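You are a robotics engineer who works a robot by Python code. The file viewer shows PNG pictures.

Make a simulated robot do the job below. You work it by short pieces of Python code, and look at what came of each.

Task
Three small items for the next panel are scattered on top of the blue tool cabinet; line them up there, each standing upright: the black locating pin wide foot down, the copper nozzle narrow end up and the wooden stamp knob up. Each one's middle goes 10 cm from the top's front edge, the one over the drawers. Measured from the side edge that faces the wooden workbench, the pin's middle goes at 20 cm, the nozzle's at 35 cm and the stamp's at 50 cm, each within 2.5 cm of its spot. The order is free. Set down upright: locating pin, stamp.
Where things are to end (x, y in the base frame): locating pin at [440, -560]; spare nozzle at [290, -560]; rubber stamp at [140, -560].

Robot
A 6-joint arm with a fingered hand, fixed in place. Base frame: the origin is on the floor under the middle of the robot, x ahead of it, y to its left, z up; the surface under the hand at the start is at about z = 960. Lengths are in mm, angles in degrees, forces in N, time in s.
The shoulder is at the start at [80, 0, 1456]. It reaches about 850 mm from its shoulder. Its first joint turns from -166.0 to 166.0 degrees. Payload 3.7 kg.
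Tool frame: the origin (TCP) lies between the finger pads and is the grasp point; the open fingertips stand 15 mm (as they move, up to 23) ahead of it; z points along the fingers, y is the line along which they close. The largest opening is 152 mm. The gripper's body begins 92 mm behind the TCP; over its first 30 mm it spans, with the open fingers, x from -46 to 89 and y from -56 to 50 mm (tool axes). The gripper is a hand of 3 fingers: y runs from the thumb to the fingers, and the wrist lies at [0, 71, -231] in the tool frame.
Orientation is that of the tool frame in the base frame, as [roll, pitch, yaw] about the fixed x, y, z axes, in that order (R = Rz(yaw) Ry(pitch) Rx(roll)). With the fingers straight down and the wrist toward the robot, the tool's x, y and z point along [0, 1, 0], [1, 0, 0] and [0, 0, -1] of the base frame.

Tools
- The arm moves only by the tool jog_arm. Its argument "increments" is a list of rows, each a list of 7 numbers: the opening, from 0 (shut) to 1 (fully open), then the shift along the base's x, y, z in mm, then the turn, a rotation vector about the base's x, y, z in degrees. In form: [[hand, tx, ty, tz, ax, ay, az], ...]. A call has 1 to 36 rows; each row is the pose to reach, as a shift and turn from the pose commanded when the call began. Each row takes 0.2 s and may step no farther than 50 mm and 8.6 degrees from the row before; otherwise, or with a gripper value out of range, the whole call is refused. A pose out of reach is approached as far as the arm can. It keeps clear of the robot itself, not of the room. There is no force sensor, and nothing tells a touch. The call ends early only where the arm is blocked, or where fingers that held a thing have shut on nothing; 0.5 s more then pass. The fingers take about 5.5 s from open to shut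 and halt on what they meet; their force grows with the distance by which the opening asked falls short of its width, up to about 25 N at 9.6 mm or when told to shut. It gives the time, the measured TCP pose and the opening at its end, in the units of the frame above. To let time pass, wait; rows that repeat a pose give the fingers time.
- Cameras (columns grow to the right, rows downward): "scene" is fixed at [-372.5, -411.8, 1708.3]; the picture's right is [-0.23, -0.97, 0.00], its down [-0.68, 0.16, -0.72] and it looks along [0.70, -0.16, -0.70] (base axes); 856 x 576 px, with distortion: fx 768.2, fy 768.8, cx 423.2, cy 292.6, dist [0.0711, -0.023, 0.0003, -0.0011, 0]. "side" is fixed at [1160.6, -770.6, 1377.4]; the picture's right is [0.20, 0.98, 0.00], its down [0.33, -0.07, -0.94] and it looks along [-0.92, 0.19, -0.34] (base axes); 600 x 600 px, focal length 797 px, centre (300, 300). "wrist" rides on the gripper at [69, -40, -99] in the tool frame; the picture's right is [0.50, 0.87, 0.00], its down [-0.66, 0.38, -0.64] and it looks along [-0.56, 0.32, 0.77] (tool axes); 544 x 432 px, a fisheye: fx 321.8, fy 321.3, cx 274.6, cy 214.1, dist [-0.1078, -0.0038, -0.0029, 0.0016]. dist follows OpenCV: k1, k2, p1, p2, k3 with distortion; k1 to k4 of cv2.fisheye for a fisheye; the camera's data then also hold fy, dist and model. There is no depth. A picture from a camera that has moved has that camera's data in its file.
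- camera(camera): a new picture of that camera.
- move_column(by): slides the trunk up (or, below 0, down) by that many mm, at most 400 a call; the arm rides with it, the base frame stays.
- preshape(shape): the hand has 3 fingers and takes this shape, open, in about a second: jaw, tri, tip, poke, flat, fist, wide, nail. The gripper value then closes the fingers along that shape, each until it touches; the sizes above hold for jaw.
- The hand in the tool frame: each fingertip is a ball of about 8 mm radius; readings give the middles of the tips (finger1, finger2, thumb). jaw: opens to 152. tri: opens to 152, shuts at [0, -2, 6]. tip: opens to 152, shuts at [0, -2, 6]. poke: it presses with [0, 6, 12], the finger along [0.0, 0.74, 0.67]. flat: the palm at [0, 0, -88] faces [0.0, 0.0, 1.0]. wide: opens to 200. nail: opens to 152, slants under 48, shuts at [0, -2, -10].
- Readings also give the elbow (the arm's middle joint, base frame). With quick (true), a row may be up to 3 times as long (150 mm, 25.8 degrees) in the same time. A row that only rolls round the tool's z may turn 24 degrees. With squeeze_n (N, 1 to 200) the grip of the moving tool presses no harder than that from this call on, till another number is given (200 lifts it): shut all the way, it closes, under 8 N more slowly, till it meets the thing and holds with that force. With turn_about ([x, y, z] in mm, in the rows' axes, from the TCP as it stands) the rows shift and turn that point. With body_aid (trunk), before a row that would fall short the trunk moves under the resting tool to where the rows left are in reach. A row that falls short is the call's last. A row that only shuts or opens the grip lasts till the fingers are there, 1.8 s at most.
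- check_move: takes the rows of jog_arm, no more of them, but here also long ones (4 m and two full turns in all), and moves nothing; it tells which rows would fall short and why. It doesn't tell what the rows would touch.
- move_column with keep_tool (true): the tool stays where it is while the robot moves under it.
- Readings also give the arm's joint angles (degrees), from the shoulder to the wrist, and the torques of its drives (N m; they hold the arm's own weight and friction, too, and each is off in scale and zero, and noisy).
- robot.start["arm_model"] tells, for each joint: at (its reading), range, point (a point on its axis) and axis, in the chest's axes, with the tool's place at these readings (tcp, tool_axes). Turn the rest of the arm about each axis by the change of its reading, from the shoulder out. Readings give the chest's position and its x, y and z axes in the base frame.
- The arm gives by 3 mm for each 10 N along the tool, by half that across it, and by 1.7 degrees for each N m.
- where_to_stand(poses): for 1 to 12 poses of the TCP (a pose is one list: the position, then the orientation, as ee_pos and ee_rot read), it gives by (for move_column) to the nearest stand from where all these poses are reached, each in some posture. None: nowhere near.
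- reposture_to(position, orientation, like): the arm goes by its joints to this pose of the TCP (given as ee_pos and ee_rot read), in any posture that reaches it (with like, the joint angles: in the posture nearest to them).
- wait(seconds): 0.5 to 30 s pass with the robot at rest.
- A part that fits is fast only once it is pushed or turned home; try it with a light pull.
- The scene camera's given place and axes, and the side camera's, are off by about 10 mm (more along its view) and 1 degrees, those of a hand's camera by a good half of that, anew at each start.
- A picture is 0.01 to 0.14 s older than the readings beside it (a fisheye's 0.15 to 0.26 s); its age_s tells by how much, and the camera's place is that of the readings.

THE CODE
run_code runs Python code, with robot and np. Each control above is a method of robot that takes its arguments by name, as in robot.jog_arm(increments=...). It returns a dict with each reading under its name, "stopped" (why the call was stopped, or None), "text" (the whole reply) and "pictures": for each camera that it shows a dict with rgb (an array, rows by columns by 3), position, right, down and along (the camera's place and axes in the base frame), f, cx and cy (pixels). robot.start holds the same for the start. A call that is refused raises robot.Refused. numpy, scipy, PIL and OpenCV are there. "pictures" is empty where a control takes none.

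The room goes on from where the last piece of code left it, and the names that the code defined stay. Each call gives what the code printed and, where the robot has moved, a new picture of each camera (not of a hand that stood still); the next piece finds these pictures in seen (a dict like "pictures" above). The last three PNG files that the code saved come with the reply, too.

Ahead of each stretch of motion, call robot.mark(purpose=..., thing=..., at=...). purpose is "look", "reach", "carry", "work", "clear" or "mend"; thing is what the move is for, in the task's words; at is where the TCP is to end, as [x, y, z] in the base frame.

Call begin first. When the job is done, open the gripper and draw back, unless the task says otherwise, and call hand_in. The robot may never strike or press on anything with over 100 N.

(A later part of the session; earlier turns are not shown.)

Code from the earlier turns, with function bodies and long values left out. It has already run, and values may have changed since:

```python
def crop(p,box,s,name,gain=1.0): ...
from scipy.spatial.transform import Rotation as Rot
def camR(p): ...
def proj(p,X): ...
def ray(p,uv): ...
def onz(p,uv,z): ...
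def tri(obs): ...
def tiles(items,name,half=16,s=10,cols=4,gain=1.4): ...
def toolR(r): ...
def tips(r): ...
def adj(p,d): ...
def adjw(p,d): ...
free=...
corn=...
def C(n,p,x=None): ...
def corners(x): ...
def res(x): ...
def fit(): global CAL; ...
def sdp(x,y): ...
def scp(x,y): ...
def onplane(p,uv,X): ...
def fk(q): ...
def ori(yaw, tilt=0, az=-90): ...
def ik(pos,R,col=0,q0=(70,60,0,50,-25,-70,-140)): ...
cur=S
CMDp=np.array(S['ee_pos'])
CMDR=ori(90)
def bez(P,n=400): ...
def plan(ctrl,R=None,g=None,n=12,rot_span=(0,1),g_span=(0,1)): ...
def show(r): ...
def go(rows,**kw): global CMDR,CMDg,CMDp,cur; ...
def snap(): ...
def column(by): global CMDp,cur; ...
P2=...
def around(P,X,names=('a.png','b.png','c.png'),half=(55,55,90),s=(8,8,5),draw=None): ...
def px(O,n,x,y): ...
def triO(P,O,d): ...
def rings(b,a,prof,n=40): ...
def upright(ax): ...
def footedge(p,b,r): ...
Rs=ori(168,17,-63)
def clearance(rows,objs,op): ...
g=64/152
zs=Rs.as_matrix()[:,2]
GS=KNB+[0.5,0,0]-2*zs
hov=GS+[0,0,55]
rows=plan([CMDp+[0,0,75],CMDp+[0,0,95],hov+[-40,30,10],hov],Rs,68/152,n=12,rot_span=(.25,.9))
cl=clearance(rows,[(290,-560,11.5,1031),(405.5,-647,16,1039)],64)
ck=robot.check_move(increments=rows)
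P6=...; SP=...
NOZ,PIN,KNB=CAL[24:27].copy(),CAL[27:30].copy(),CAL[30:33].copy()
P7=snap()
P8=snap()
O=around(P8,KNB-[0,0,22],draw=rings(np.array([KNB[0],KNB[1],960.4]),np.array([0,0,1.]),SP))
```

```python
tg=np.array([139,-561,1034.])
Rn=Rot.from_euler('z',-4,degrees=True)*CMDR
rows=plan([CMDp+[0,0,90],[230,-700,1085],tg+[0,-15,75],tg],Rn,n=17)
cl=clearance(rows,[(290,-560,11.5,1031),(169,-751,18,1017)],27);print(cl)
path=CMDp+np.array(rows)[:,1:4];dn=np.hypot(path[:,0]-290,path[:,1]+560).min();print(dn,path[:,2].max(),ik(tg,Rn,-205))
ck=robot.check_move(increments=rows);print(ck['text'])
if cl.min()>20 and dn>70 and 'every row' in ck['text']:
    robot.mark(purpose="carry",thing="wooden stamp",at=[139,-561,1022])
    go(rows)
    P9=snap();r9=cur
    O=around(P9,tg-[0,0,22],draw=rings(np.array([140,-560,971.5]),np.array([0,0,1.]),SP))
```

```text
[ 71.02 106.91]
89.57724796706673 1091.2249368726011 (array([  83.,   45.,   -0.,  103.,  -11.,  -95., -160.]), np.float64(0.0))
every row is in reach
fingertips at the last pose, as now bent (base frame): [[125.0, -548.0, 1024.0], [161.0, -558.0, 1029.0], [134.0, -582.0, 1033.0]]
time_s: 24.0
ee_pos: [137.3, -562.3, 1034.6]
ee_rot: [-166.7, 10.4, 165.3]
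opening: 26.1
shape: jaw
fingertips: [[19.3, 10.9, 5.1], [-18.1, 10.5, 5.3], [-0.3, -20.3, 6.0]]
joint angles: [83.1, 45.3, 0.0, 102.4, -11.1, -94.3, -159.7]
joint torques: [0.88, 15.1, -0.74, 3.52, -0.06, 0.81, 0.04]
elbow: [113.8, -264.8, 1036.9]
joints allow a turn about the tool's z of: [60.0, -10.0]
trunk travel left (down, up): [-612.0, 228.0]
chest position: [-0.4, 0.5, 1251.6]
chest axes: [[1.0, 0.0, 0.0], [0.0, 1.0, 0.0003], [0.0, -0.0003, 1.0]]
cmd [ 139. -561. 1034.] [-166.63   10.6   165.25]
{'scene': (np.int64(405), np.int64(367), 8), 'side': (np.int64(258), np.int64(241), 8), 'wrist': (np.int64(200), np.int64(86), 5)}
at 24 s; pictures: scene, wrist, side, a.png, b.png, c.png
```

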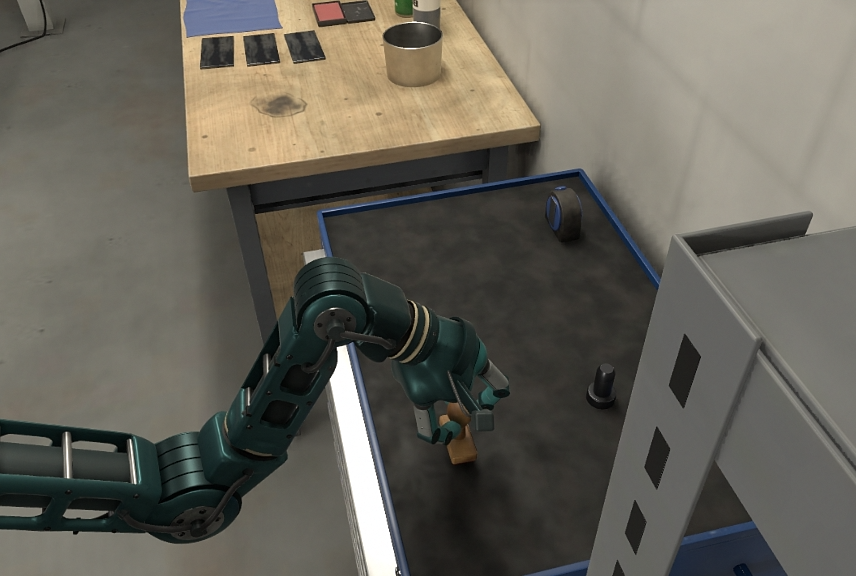

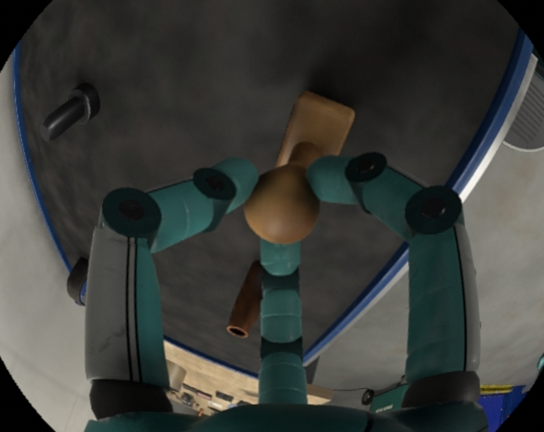

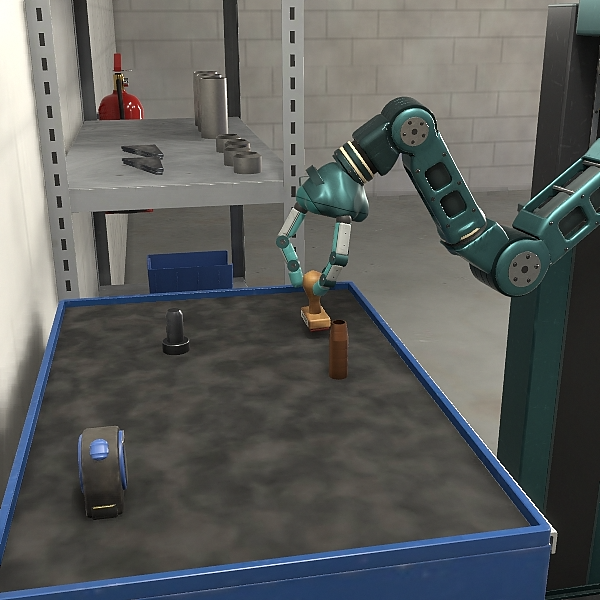

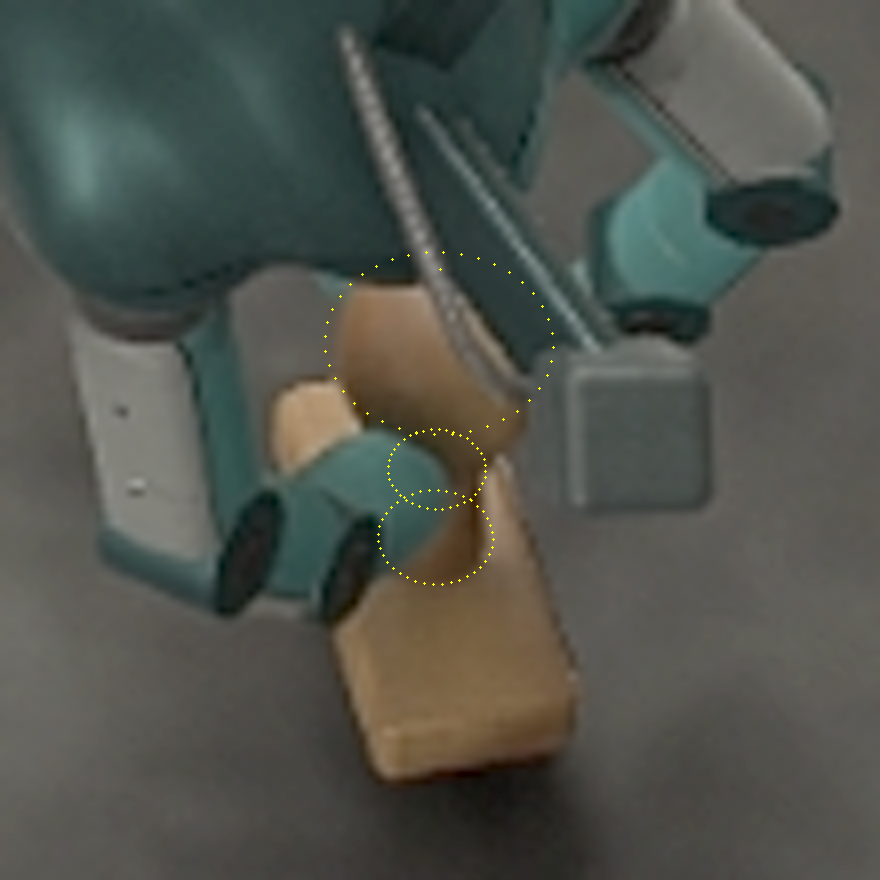

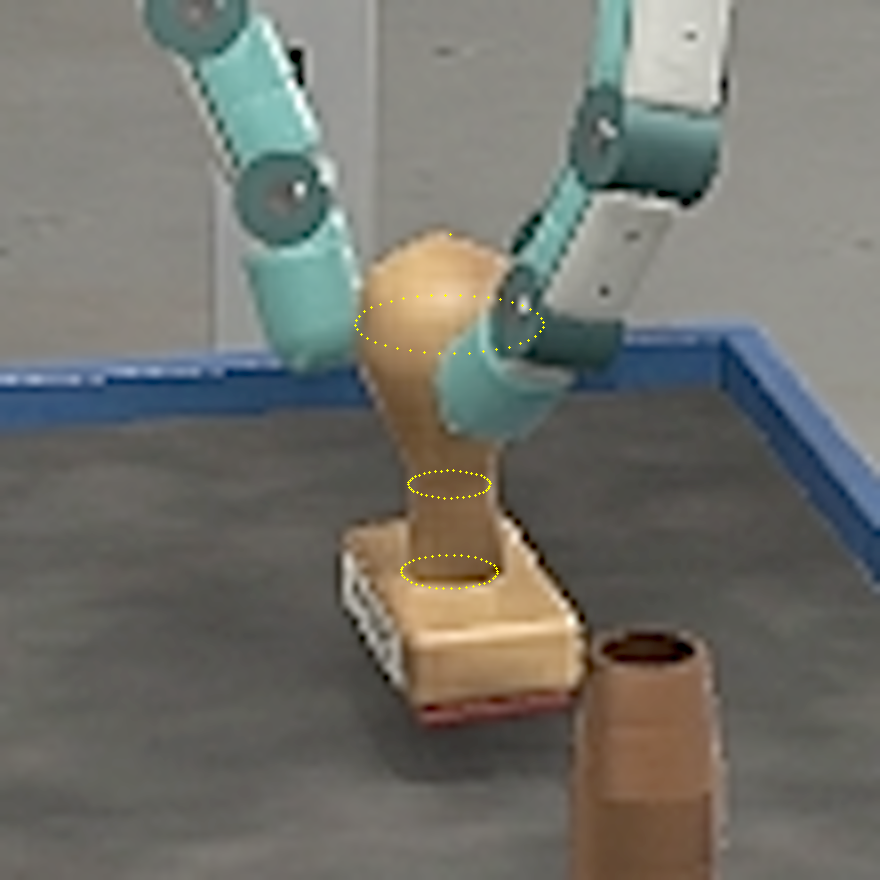

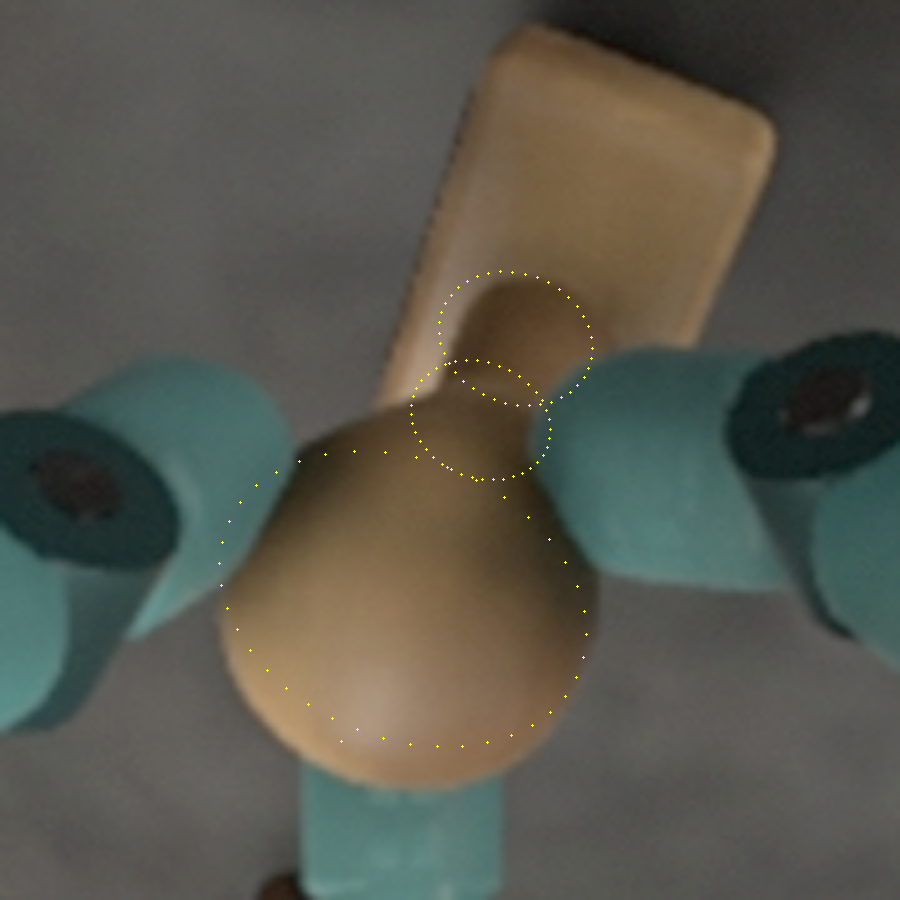

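```python
tg=CMDp+[0.7,0.5,-12.2]
go(plan([tg+[0,0,5],tg],Rot.from_euler('x',-2,degrees=True)*CMDR,n=4,rot_span=(0,.75)))
P10=snap();r10=cur
O=around(P10,tg-[0,0,22],draw=rings(np.array([140,-560,960.4]),np.array([0,0,1.]),SP))
Rp=ori(173,21.5,-83)
for z in(1005,1070):
    for col in(-205,-260):print(z,col,ik((168.9,-749,z),Rp,col))
```

```text
time_s: 25.3
ee_pos: [140.9, -560.4, 1022.3]
ee_rot: [-164.8, 11.0, 165.8]
opening: 26.1
shape: jaw
fingertips: [[18.4, 9.7, 5.0], [-18.1, 10.5, 5.3], [-0.3, -20.3, 6.0]]
joint angles: [82.8, 42.5, 0.0, 104.0, -11.4, -91.4, -159.2]
joint torques: [0.97, 12.01, -0.28, 2.41, -0.42, 0.41, 0.0]
elbow: [111.6, -255.3, 1024.1]
joints allow a turn about the tool's z of: [60.0, -10.0]
trunk travel left (down, up): [-612.0, 228.0]
chest position: [-0.3, 1.1, 1251.7]
chest axes: [[1.0, 0.0001, -0.0001], [-0.0001, 1.0, -0.0003], [0.0001, 0.0003, 1.0]]
cmd [ 139.7 -560.5 1021.8] [-164.66   11.11  165.62]
{'scene': (np.int64(405), np.int64(373), 8), 'side': (np.int64(258), np.int64(249), 8), 'wrist': (np.int64(203), np.int64(83), 5)}
1005 -205 (array([  82.,   79.,   -0.,   14.,  -19.,  -33., -153.]), np.float64(0.29))
1005 -260 (array([  82.,   80.,    0.,   22.,  -15.,  -43., -158.]), np.float64(0.0))
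1070 -205 (array([  82.,   81.,   -0.,   22.,  -15.,  -44., -158.]), np.float64(0.0))
1070 -260 (array([  82.,   90.,   -0.,   14.,  -15.,  -44., -158.]), np.float64(0.86))
at 25 s; pictures: scene, wrist, side, a.png, b.png, c.png
```

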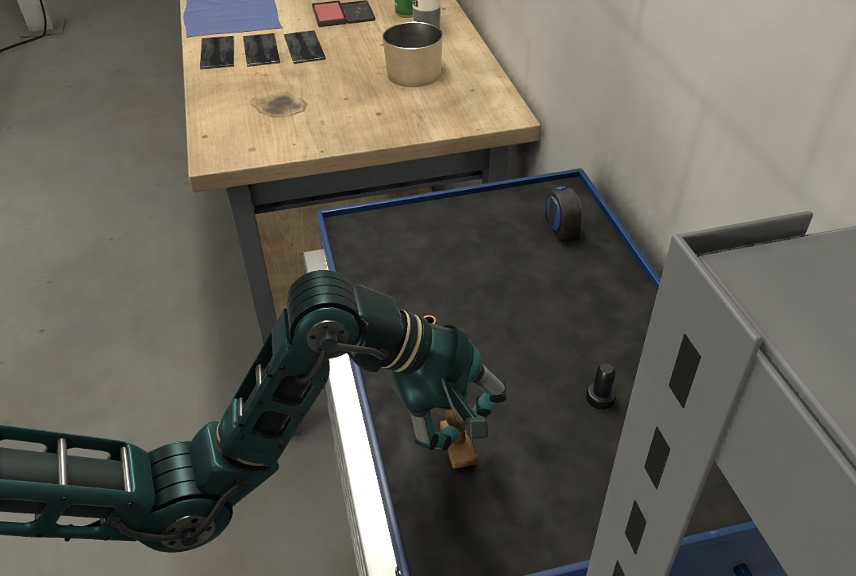

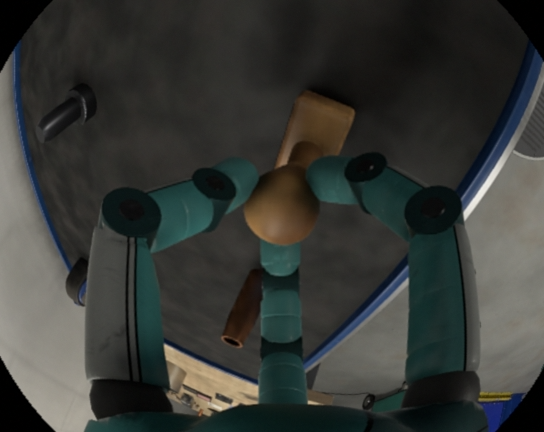

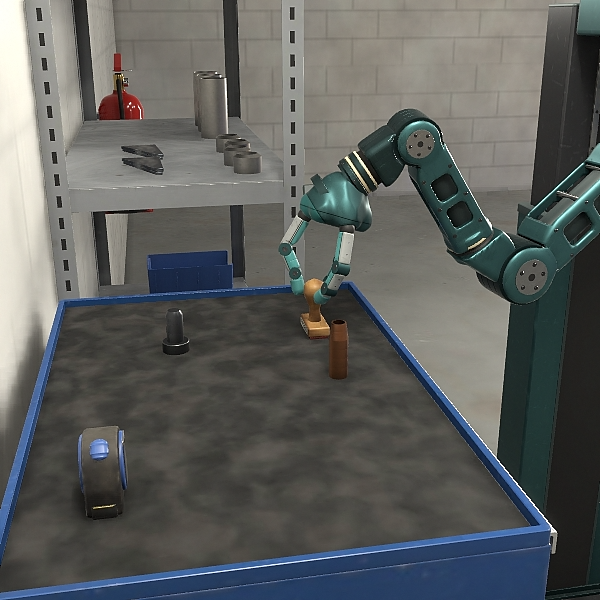

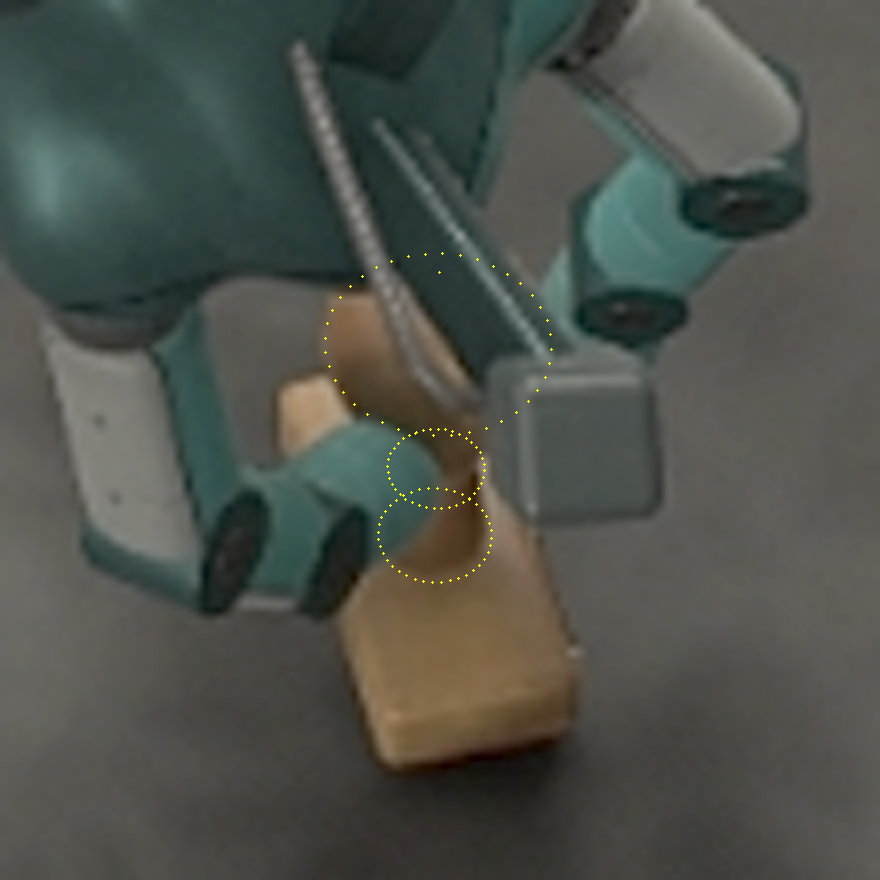

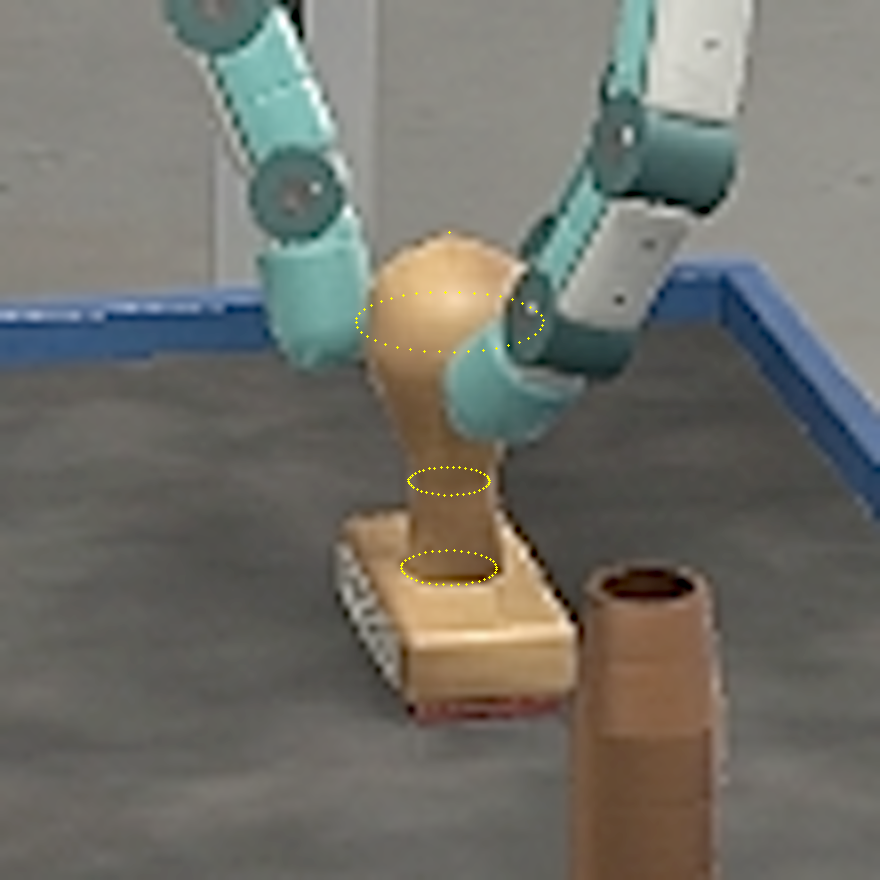

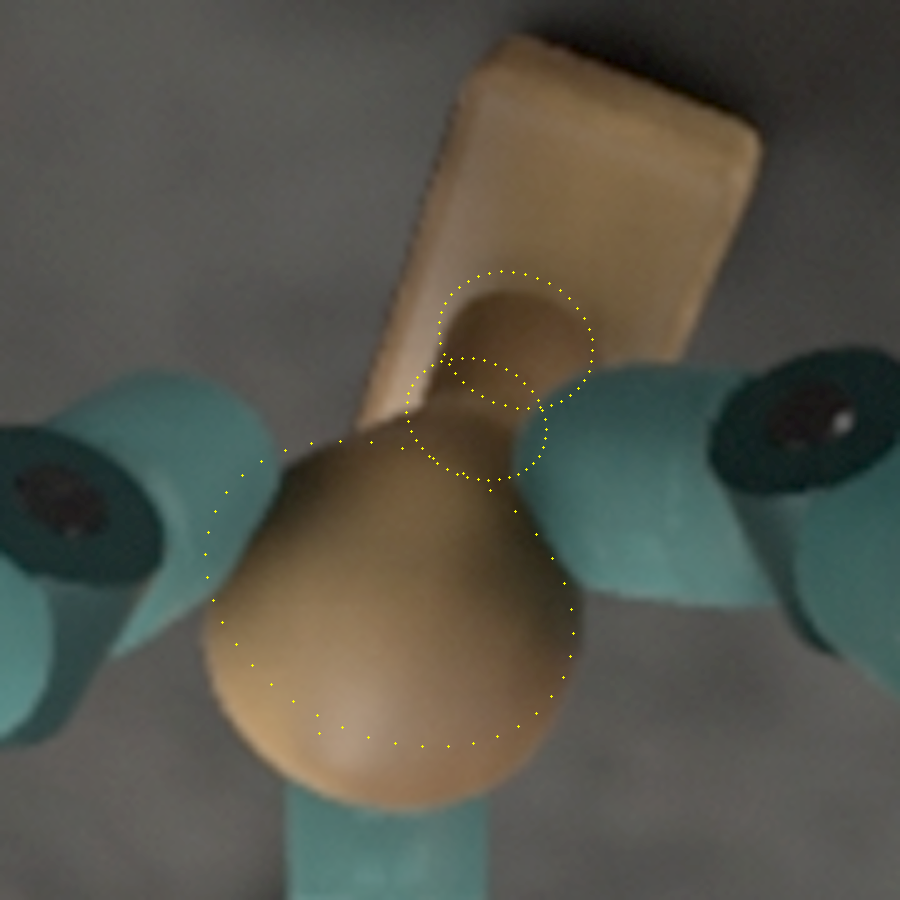

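```python
robot.mark(purpose="clear",thing="wooden stamp",at=list(map(float,CMDp)))
go([[66/152,0,0,0,0,0,0]])
Rp=ori(173,22.3,-83);zp=Rp.as_matrix()[:,2]
GP=np.array([PIN[0],PIN[1]-0.7,996.])-6*zp
hov=GP+[0,0,60];print(GP,ik(hov,Rp,-205))
rows=plan([CMDp+[0,0,70],CMDp+[0,-10,90],hov+[-8,60,15],hov],Rp,60/152,n=12,rot_span=(.25,.85),g_span=(.4,.6))
cl=clearance(rows,[(141,-560,16,1039),(290,-560,11.5,1031),(169,-751,11,1017)],64);print(cl)
ck=robot.check_move(increments=rows);print(ck['text'])
if cl.min()>8 and 'every row' in ck['text'] and cur['opening']>55:
    robot.mark(purpose="reach",thing="locating pin",at=list(map(float,GP)))
    go(rows)
    P11=snap();r11=cur
    PP=[(0,17.5),(12.5,17.5),(48,10.9),(56.3,7.5)]
    O=around(P11,PIN-[0,0,10],draw=rings(np.array([PIN[0],PIN[1],960.3]),np.array([0,0,1.]),PP))
```

```text
time_s: 26.7
ee_pos: [141.0, -560.6, 1022.8]
ee_rot: [-164.9, 10.9, 165.7]
opening: 65.2
shape: jaw
fingertips: [[36.2, 20.8, 5.8], [-35.3, 19.9, 5.8], [0.4, -41.5, 5.7]]
joint angles: [82.8, 42.5, 0.0, 103.9, -11.4, -91.4, -159.1]
joint torques: [0.82, 14.97, -0.28, 3.51, -0.13, 0.73, 0.05]
elbow: [111.6, -254.2, 1023.1]
joints allow a turn about the tool's z of: [60.0, -10.0]
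trunk travel left (down, up): [-612.0, 228.0]
chest position: [-0.4, 0.5, 1251.6]
chest axes: [[1.0, -0.0001, 0.0], [0.0001, 1.0, 0.0002], [0.0, -0.0002, 1.0]]
cmd [ 139.7 -560.5 1021.8] [-164.66   11.11  165.62]
[ 168.88 -749.28 1001.55] (array([  82.,   78.,   -0.,   27.,  -14.,  -45., -158.]), np.float64(0.0))
[10.21 81.7  30.33]
every row is in reach
fingertips at the last pose, as now bent (base frame): [[136.0, -729.0, 1045.0], [206.0, -737.0, 1052.0], [164.0, -790.0, 1071.0]]
time_s: 29.4
ee_pos: [169.2, -750.3, 1061.9]
ee_rot: [-158.6, 5.2, 173.9]
opening: 60.6
shape: jaw
fingertips: [[33.7, 18.5, 5.6], [-33.1, 18.0, 6.4], [0.1, -39.5, 5.6]]
joint angles: [81.6, 79.6, 0.0, 23.6, -15.1, -43.2, -157.4]
joint torques: [-0.33, 18.72, -0.55, 5.33, -0.28, 0.86, 0.12]
elbow: [130.4, -336.2, 1223.9]
joints allow a turn about the tool's z of: [10.0, 0.0]
trunk travel left (down, up): [-612.0, 228.0]
chest position: [-0.4, 0.6, 1251.6]
chest axes: [[1.0, 0.0, 0.0], [0.0, 1.0, 0.0001], [0.0, -0.0001, 1.0]]
cmd [ 168.88 -749.28 1061.55] [-158.3     5.27  174.01]
{'scene': (np.int64(550), np.int64(318), 8), 'side': (np.int64(119), np.int64(262), 8), 'wrist': (np.int64(220), np.int64(66), 5)}
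at 29 s; pictures: scene, wrist, side, a.png, b.png, c.png
```

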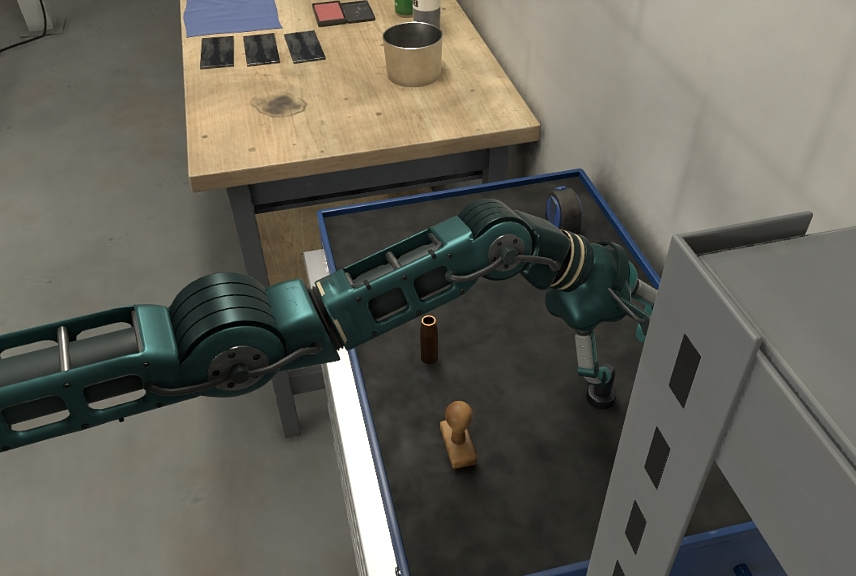

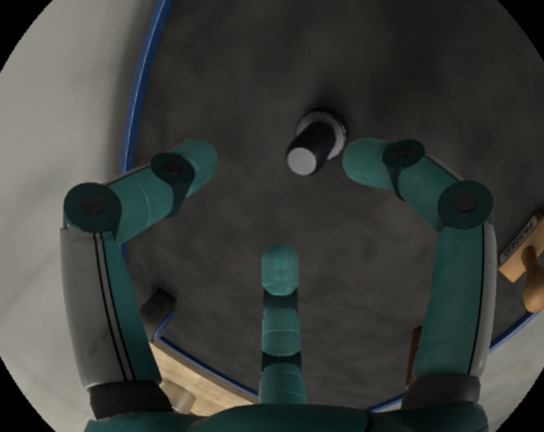

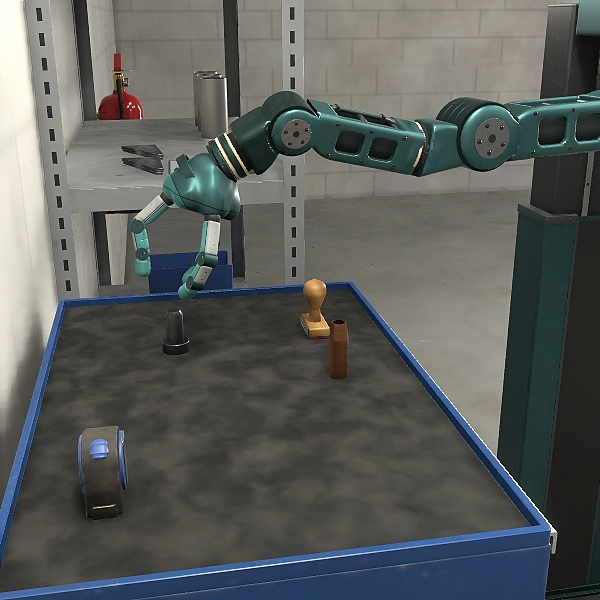

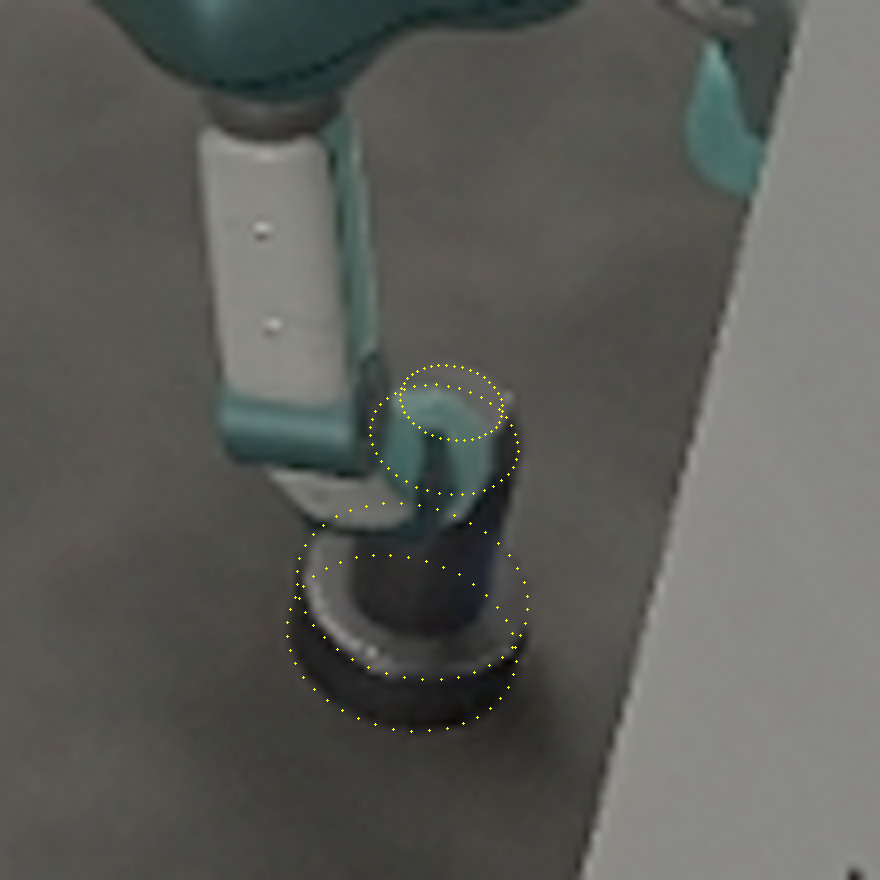

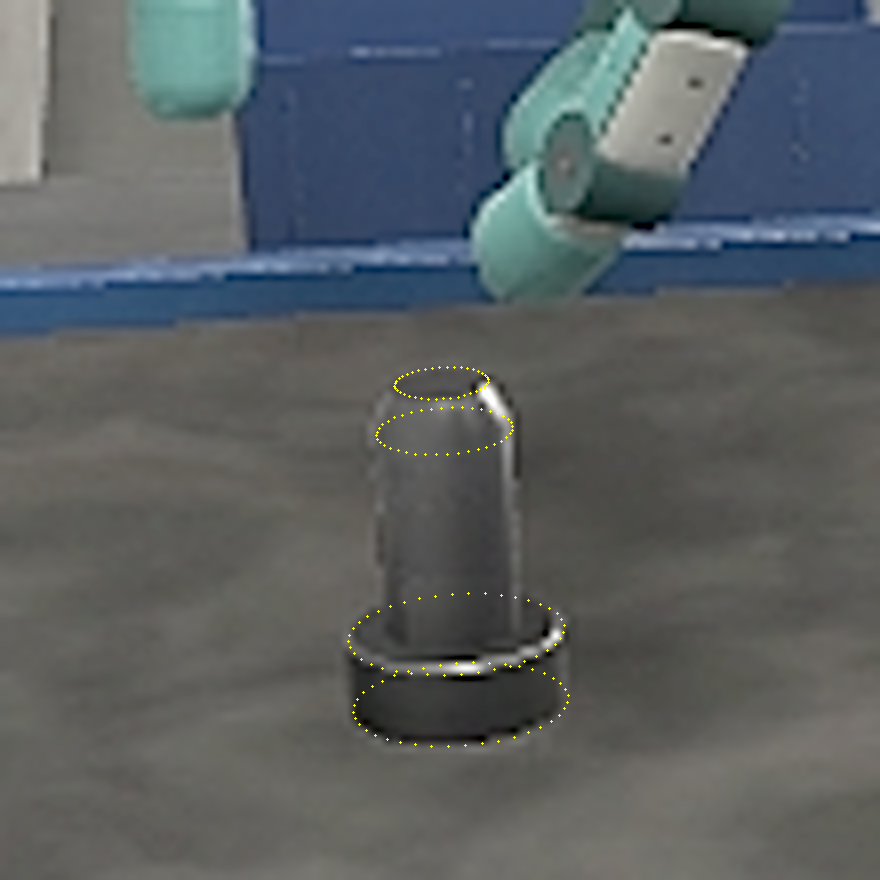

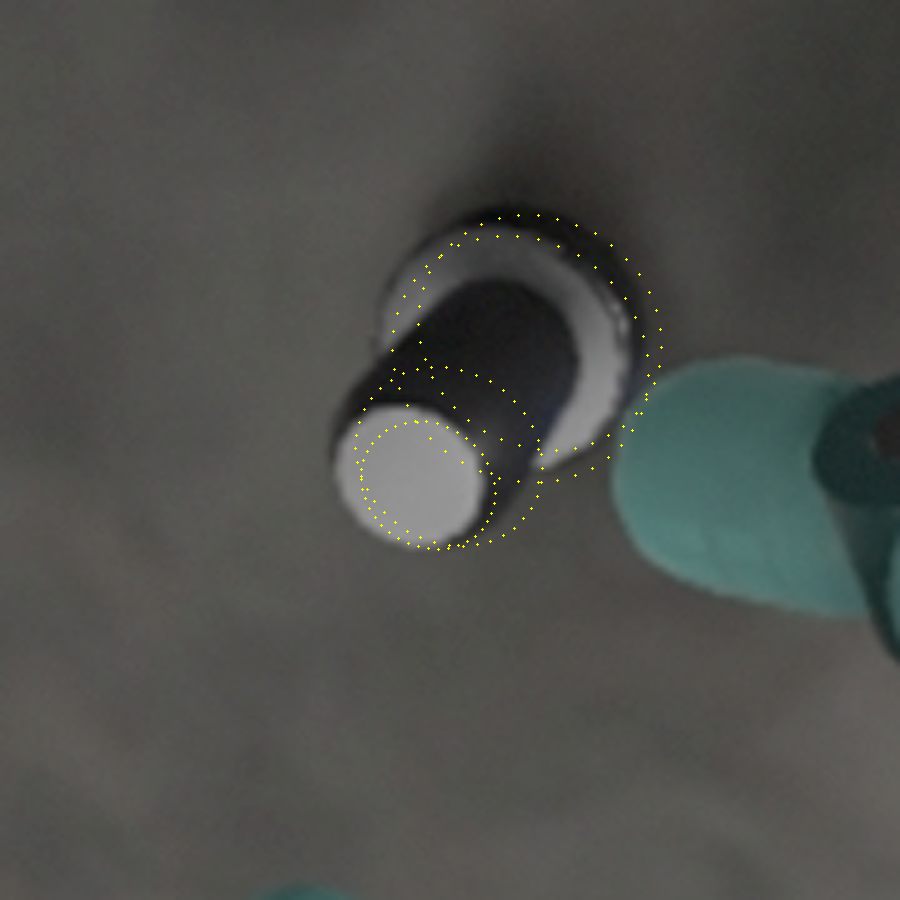

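```python
column(-60)
P12=snap();r12=cur;print(tips(cur),tips(cur).mean(0))
O=around(P12,PIN-[0,0,20],draw=np.vstack([rings(np.array([PIN[0],PIN[1],960.3]),np.array([0,0,1.]),PP),tips(cur)]))
```

```text
time_s: 30.7
ee_pos: [168.3, -750.6, 1002.9]
ee_rot: [-158.4, 5.3, 173.9]
opening: 60.5
shape: jaw
fingertips: [[33.7, 18.5, 5.6], [-33.1, 18.0, 6.4], [0.1, -39.5, 5.6]]
joint angles: [81.7, 79.3, 0.0, 24.4, -15.0, -43.5, -157.5]
joint torques: [0.53, 19.57, -0.69, 4.85, -0.35, 0.88, 0.06]
elbow: [130.3, -337.2, 1162.2]
trunk travel left (down, up): [-552.0, 288.0]
chest position: [0.8, -0.2, 1191.2]
chest axes: [[1.0, 0.0, 0.0001], [0.0, 1.0, 0.0], [-0.0001, 0.0, 1.0]]
cmd [ 168.88 -749.28 1001.55]
[[ 137.65 -732.1   987.82]
 [ 203.76 -739.93  993.43]
 [ 163.22 -789.07 1012.19]] [ 168.21 -753.7   997.81]
{'scene': (np.int64(549), np.int64(324), 8), 'side': (np.int64(120), np.int64(269), 8), 'wrist': (np.int64(192), np.int64(109), 5)}
at 31 s; pictures: scene, wrist, side, a.png, b.png, c.png
```

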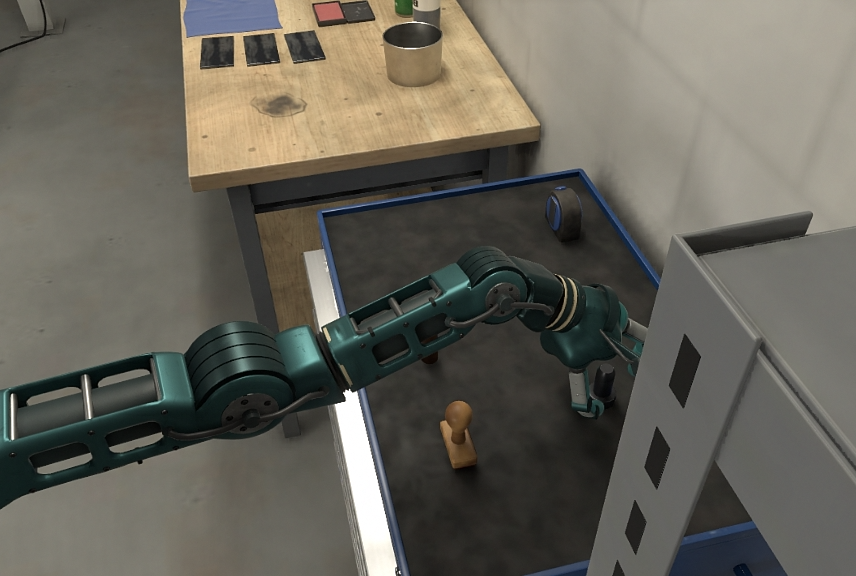

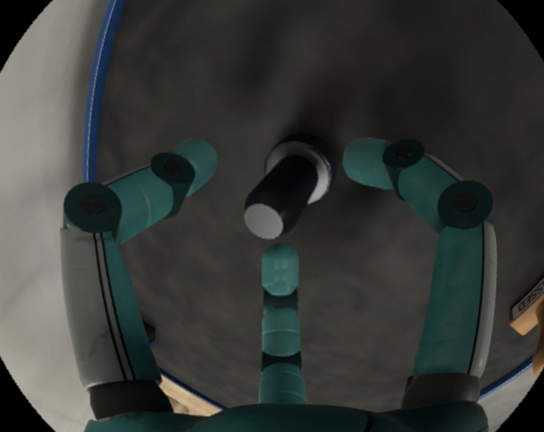

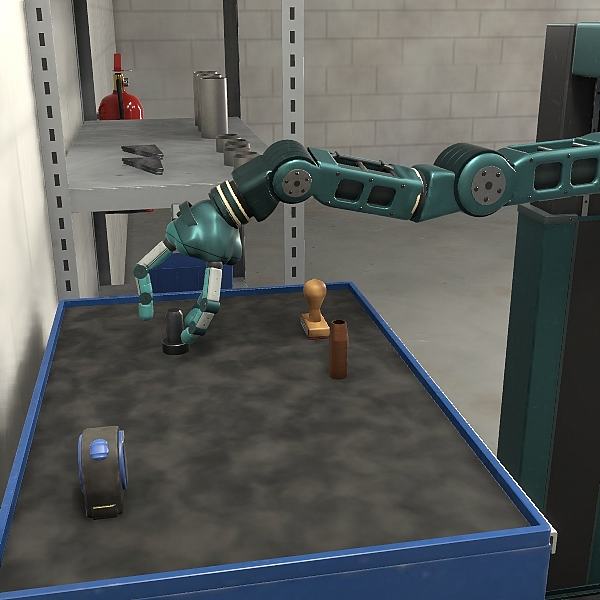

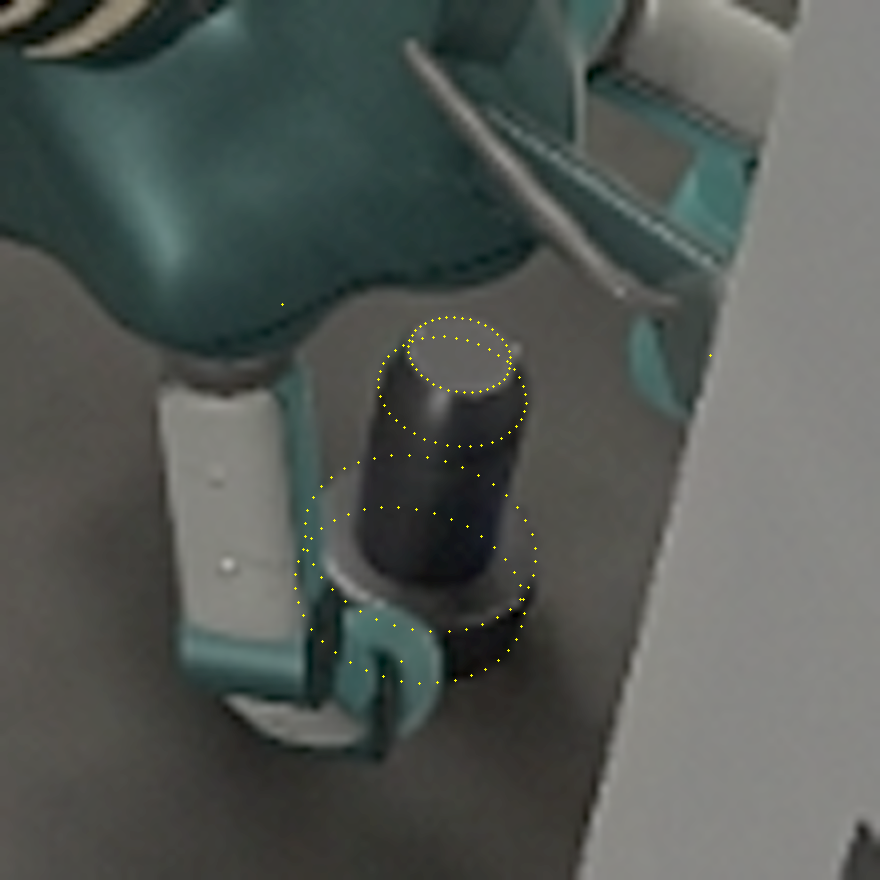

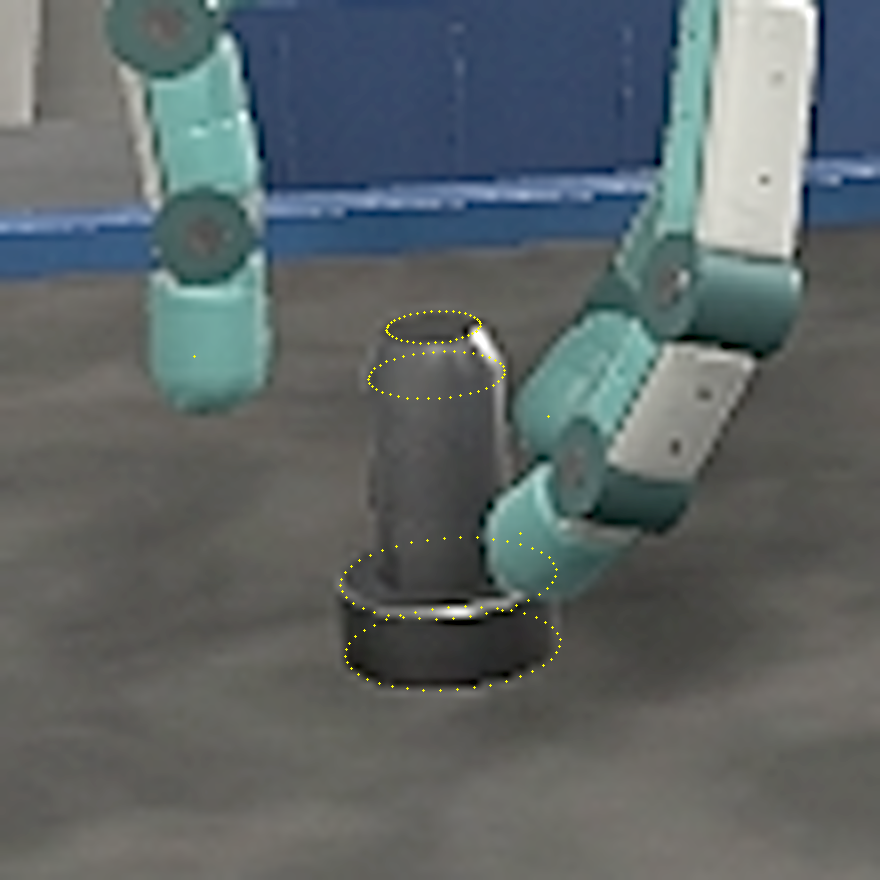

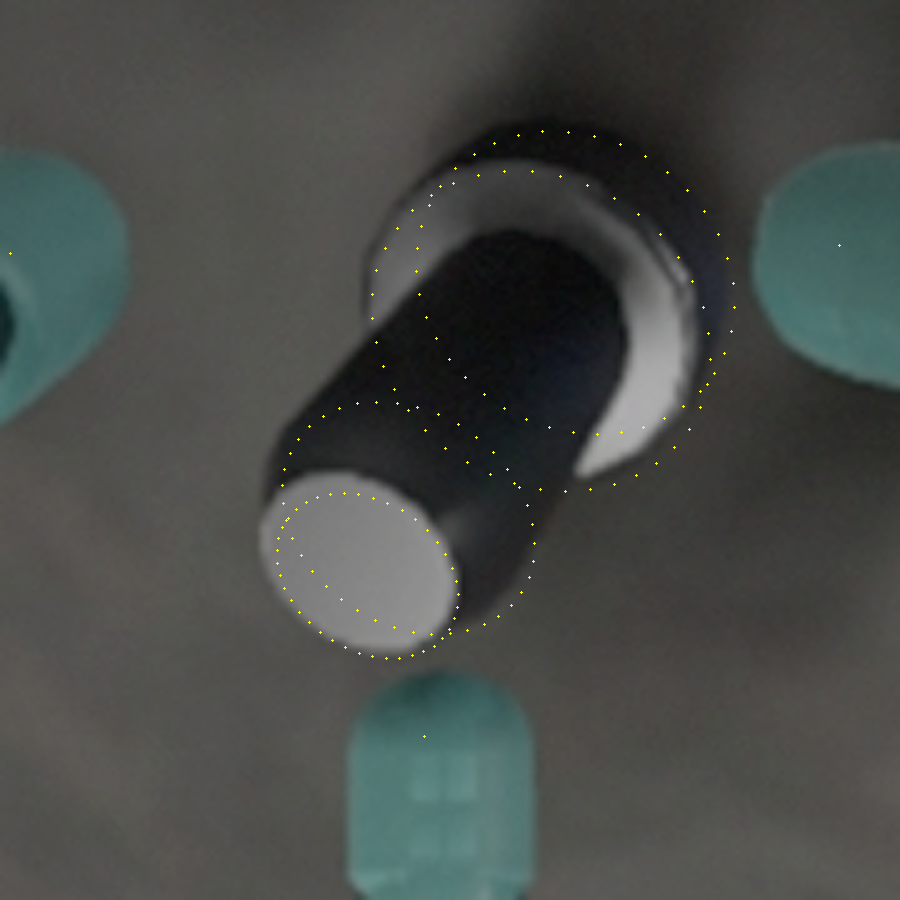

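```python
go([[0,0,0,-3,0,0,0],[0,0,0,-3,0,0,0]],squeeze_n=14)
P13=snap();r13=cur;print(tips(cur),tips(cur).mean(0))
O=around(P13,PIN-[0,0,20],draw=rings(np.array([PIN[0],PIN[1],960.3]),np.array([0,0,1.]),PP))
```

```text
time_s: 31.6
ee_pos: [169.3, -750.7, 998.8]
ee_rot: [-158.5, 5.3, 173.9]
opening: 41.8
shape: jaw
fingertips: [[26.9, 15.1, 5.5], [-23.1, 14.2, 5.7], [0.2, -28.3, 6.7]]
joint angles: [81.7, 79.3, 0.0, 23.7, -15.2, -42.8, -157.2]
joint torques: [-0.27, 18.68, -0.39, 5.66, -0.23, 0.73, 0.06]
elbow: [130.3, -337.2, 1162.2]
joints allow a turn about the tool's z of: [10.0, 0.0]
trunk travel left (down, up): [-552.0, 288.0]
chest position: [0.9, -0.4, 1191.1]
chest axes: [[1.0, 0.0, 0.0], [0.0, 1.0, 0.0002], [0.0, -0.0002, 1.0]]
cmd [ 168.88 -749.28  998.55] [-158.3     5.27  174.01]
[[ 144.92 -735.99  985.71]
 [ 194.32 -742.19  990.47]
 [ 165.66 -779.26 1002.9 ]] [ 168.3  -752.48  993.03]
{'scene': (np.int64(549), np.int64(324), 8), 'side': (np.int64(120), np.int64(269), 8), 'wrist': (np.int64(188), np.int64(114), 5)}
at 32 s; pictures: scene, wrist, side, a.png, b.png, c.png
```

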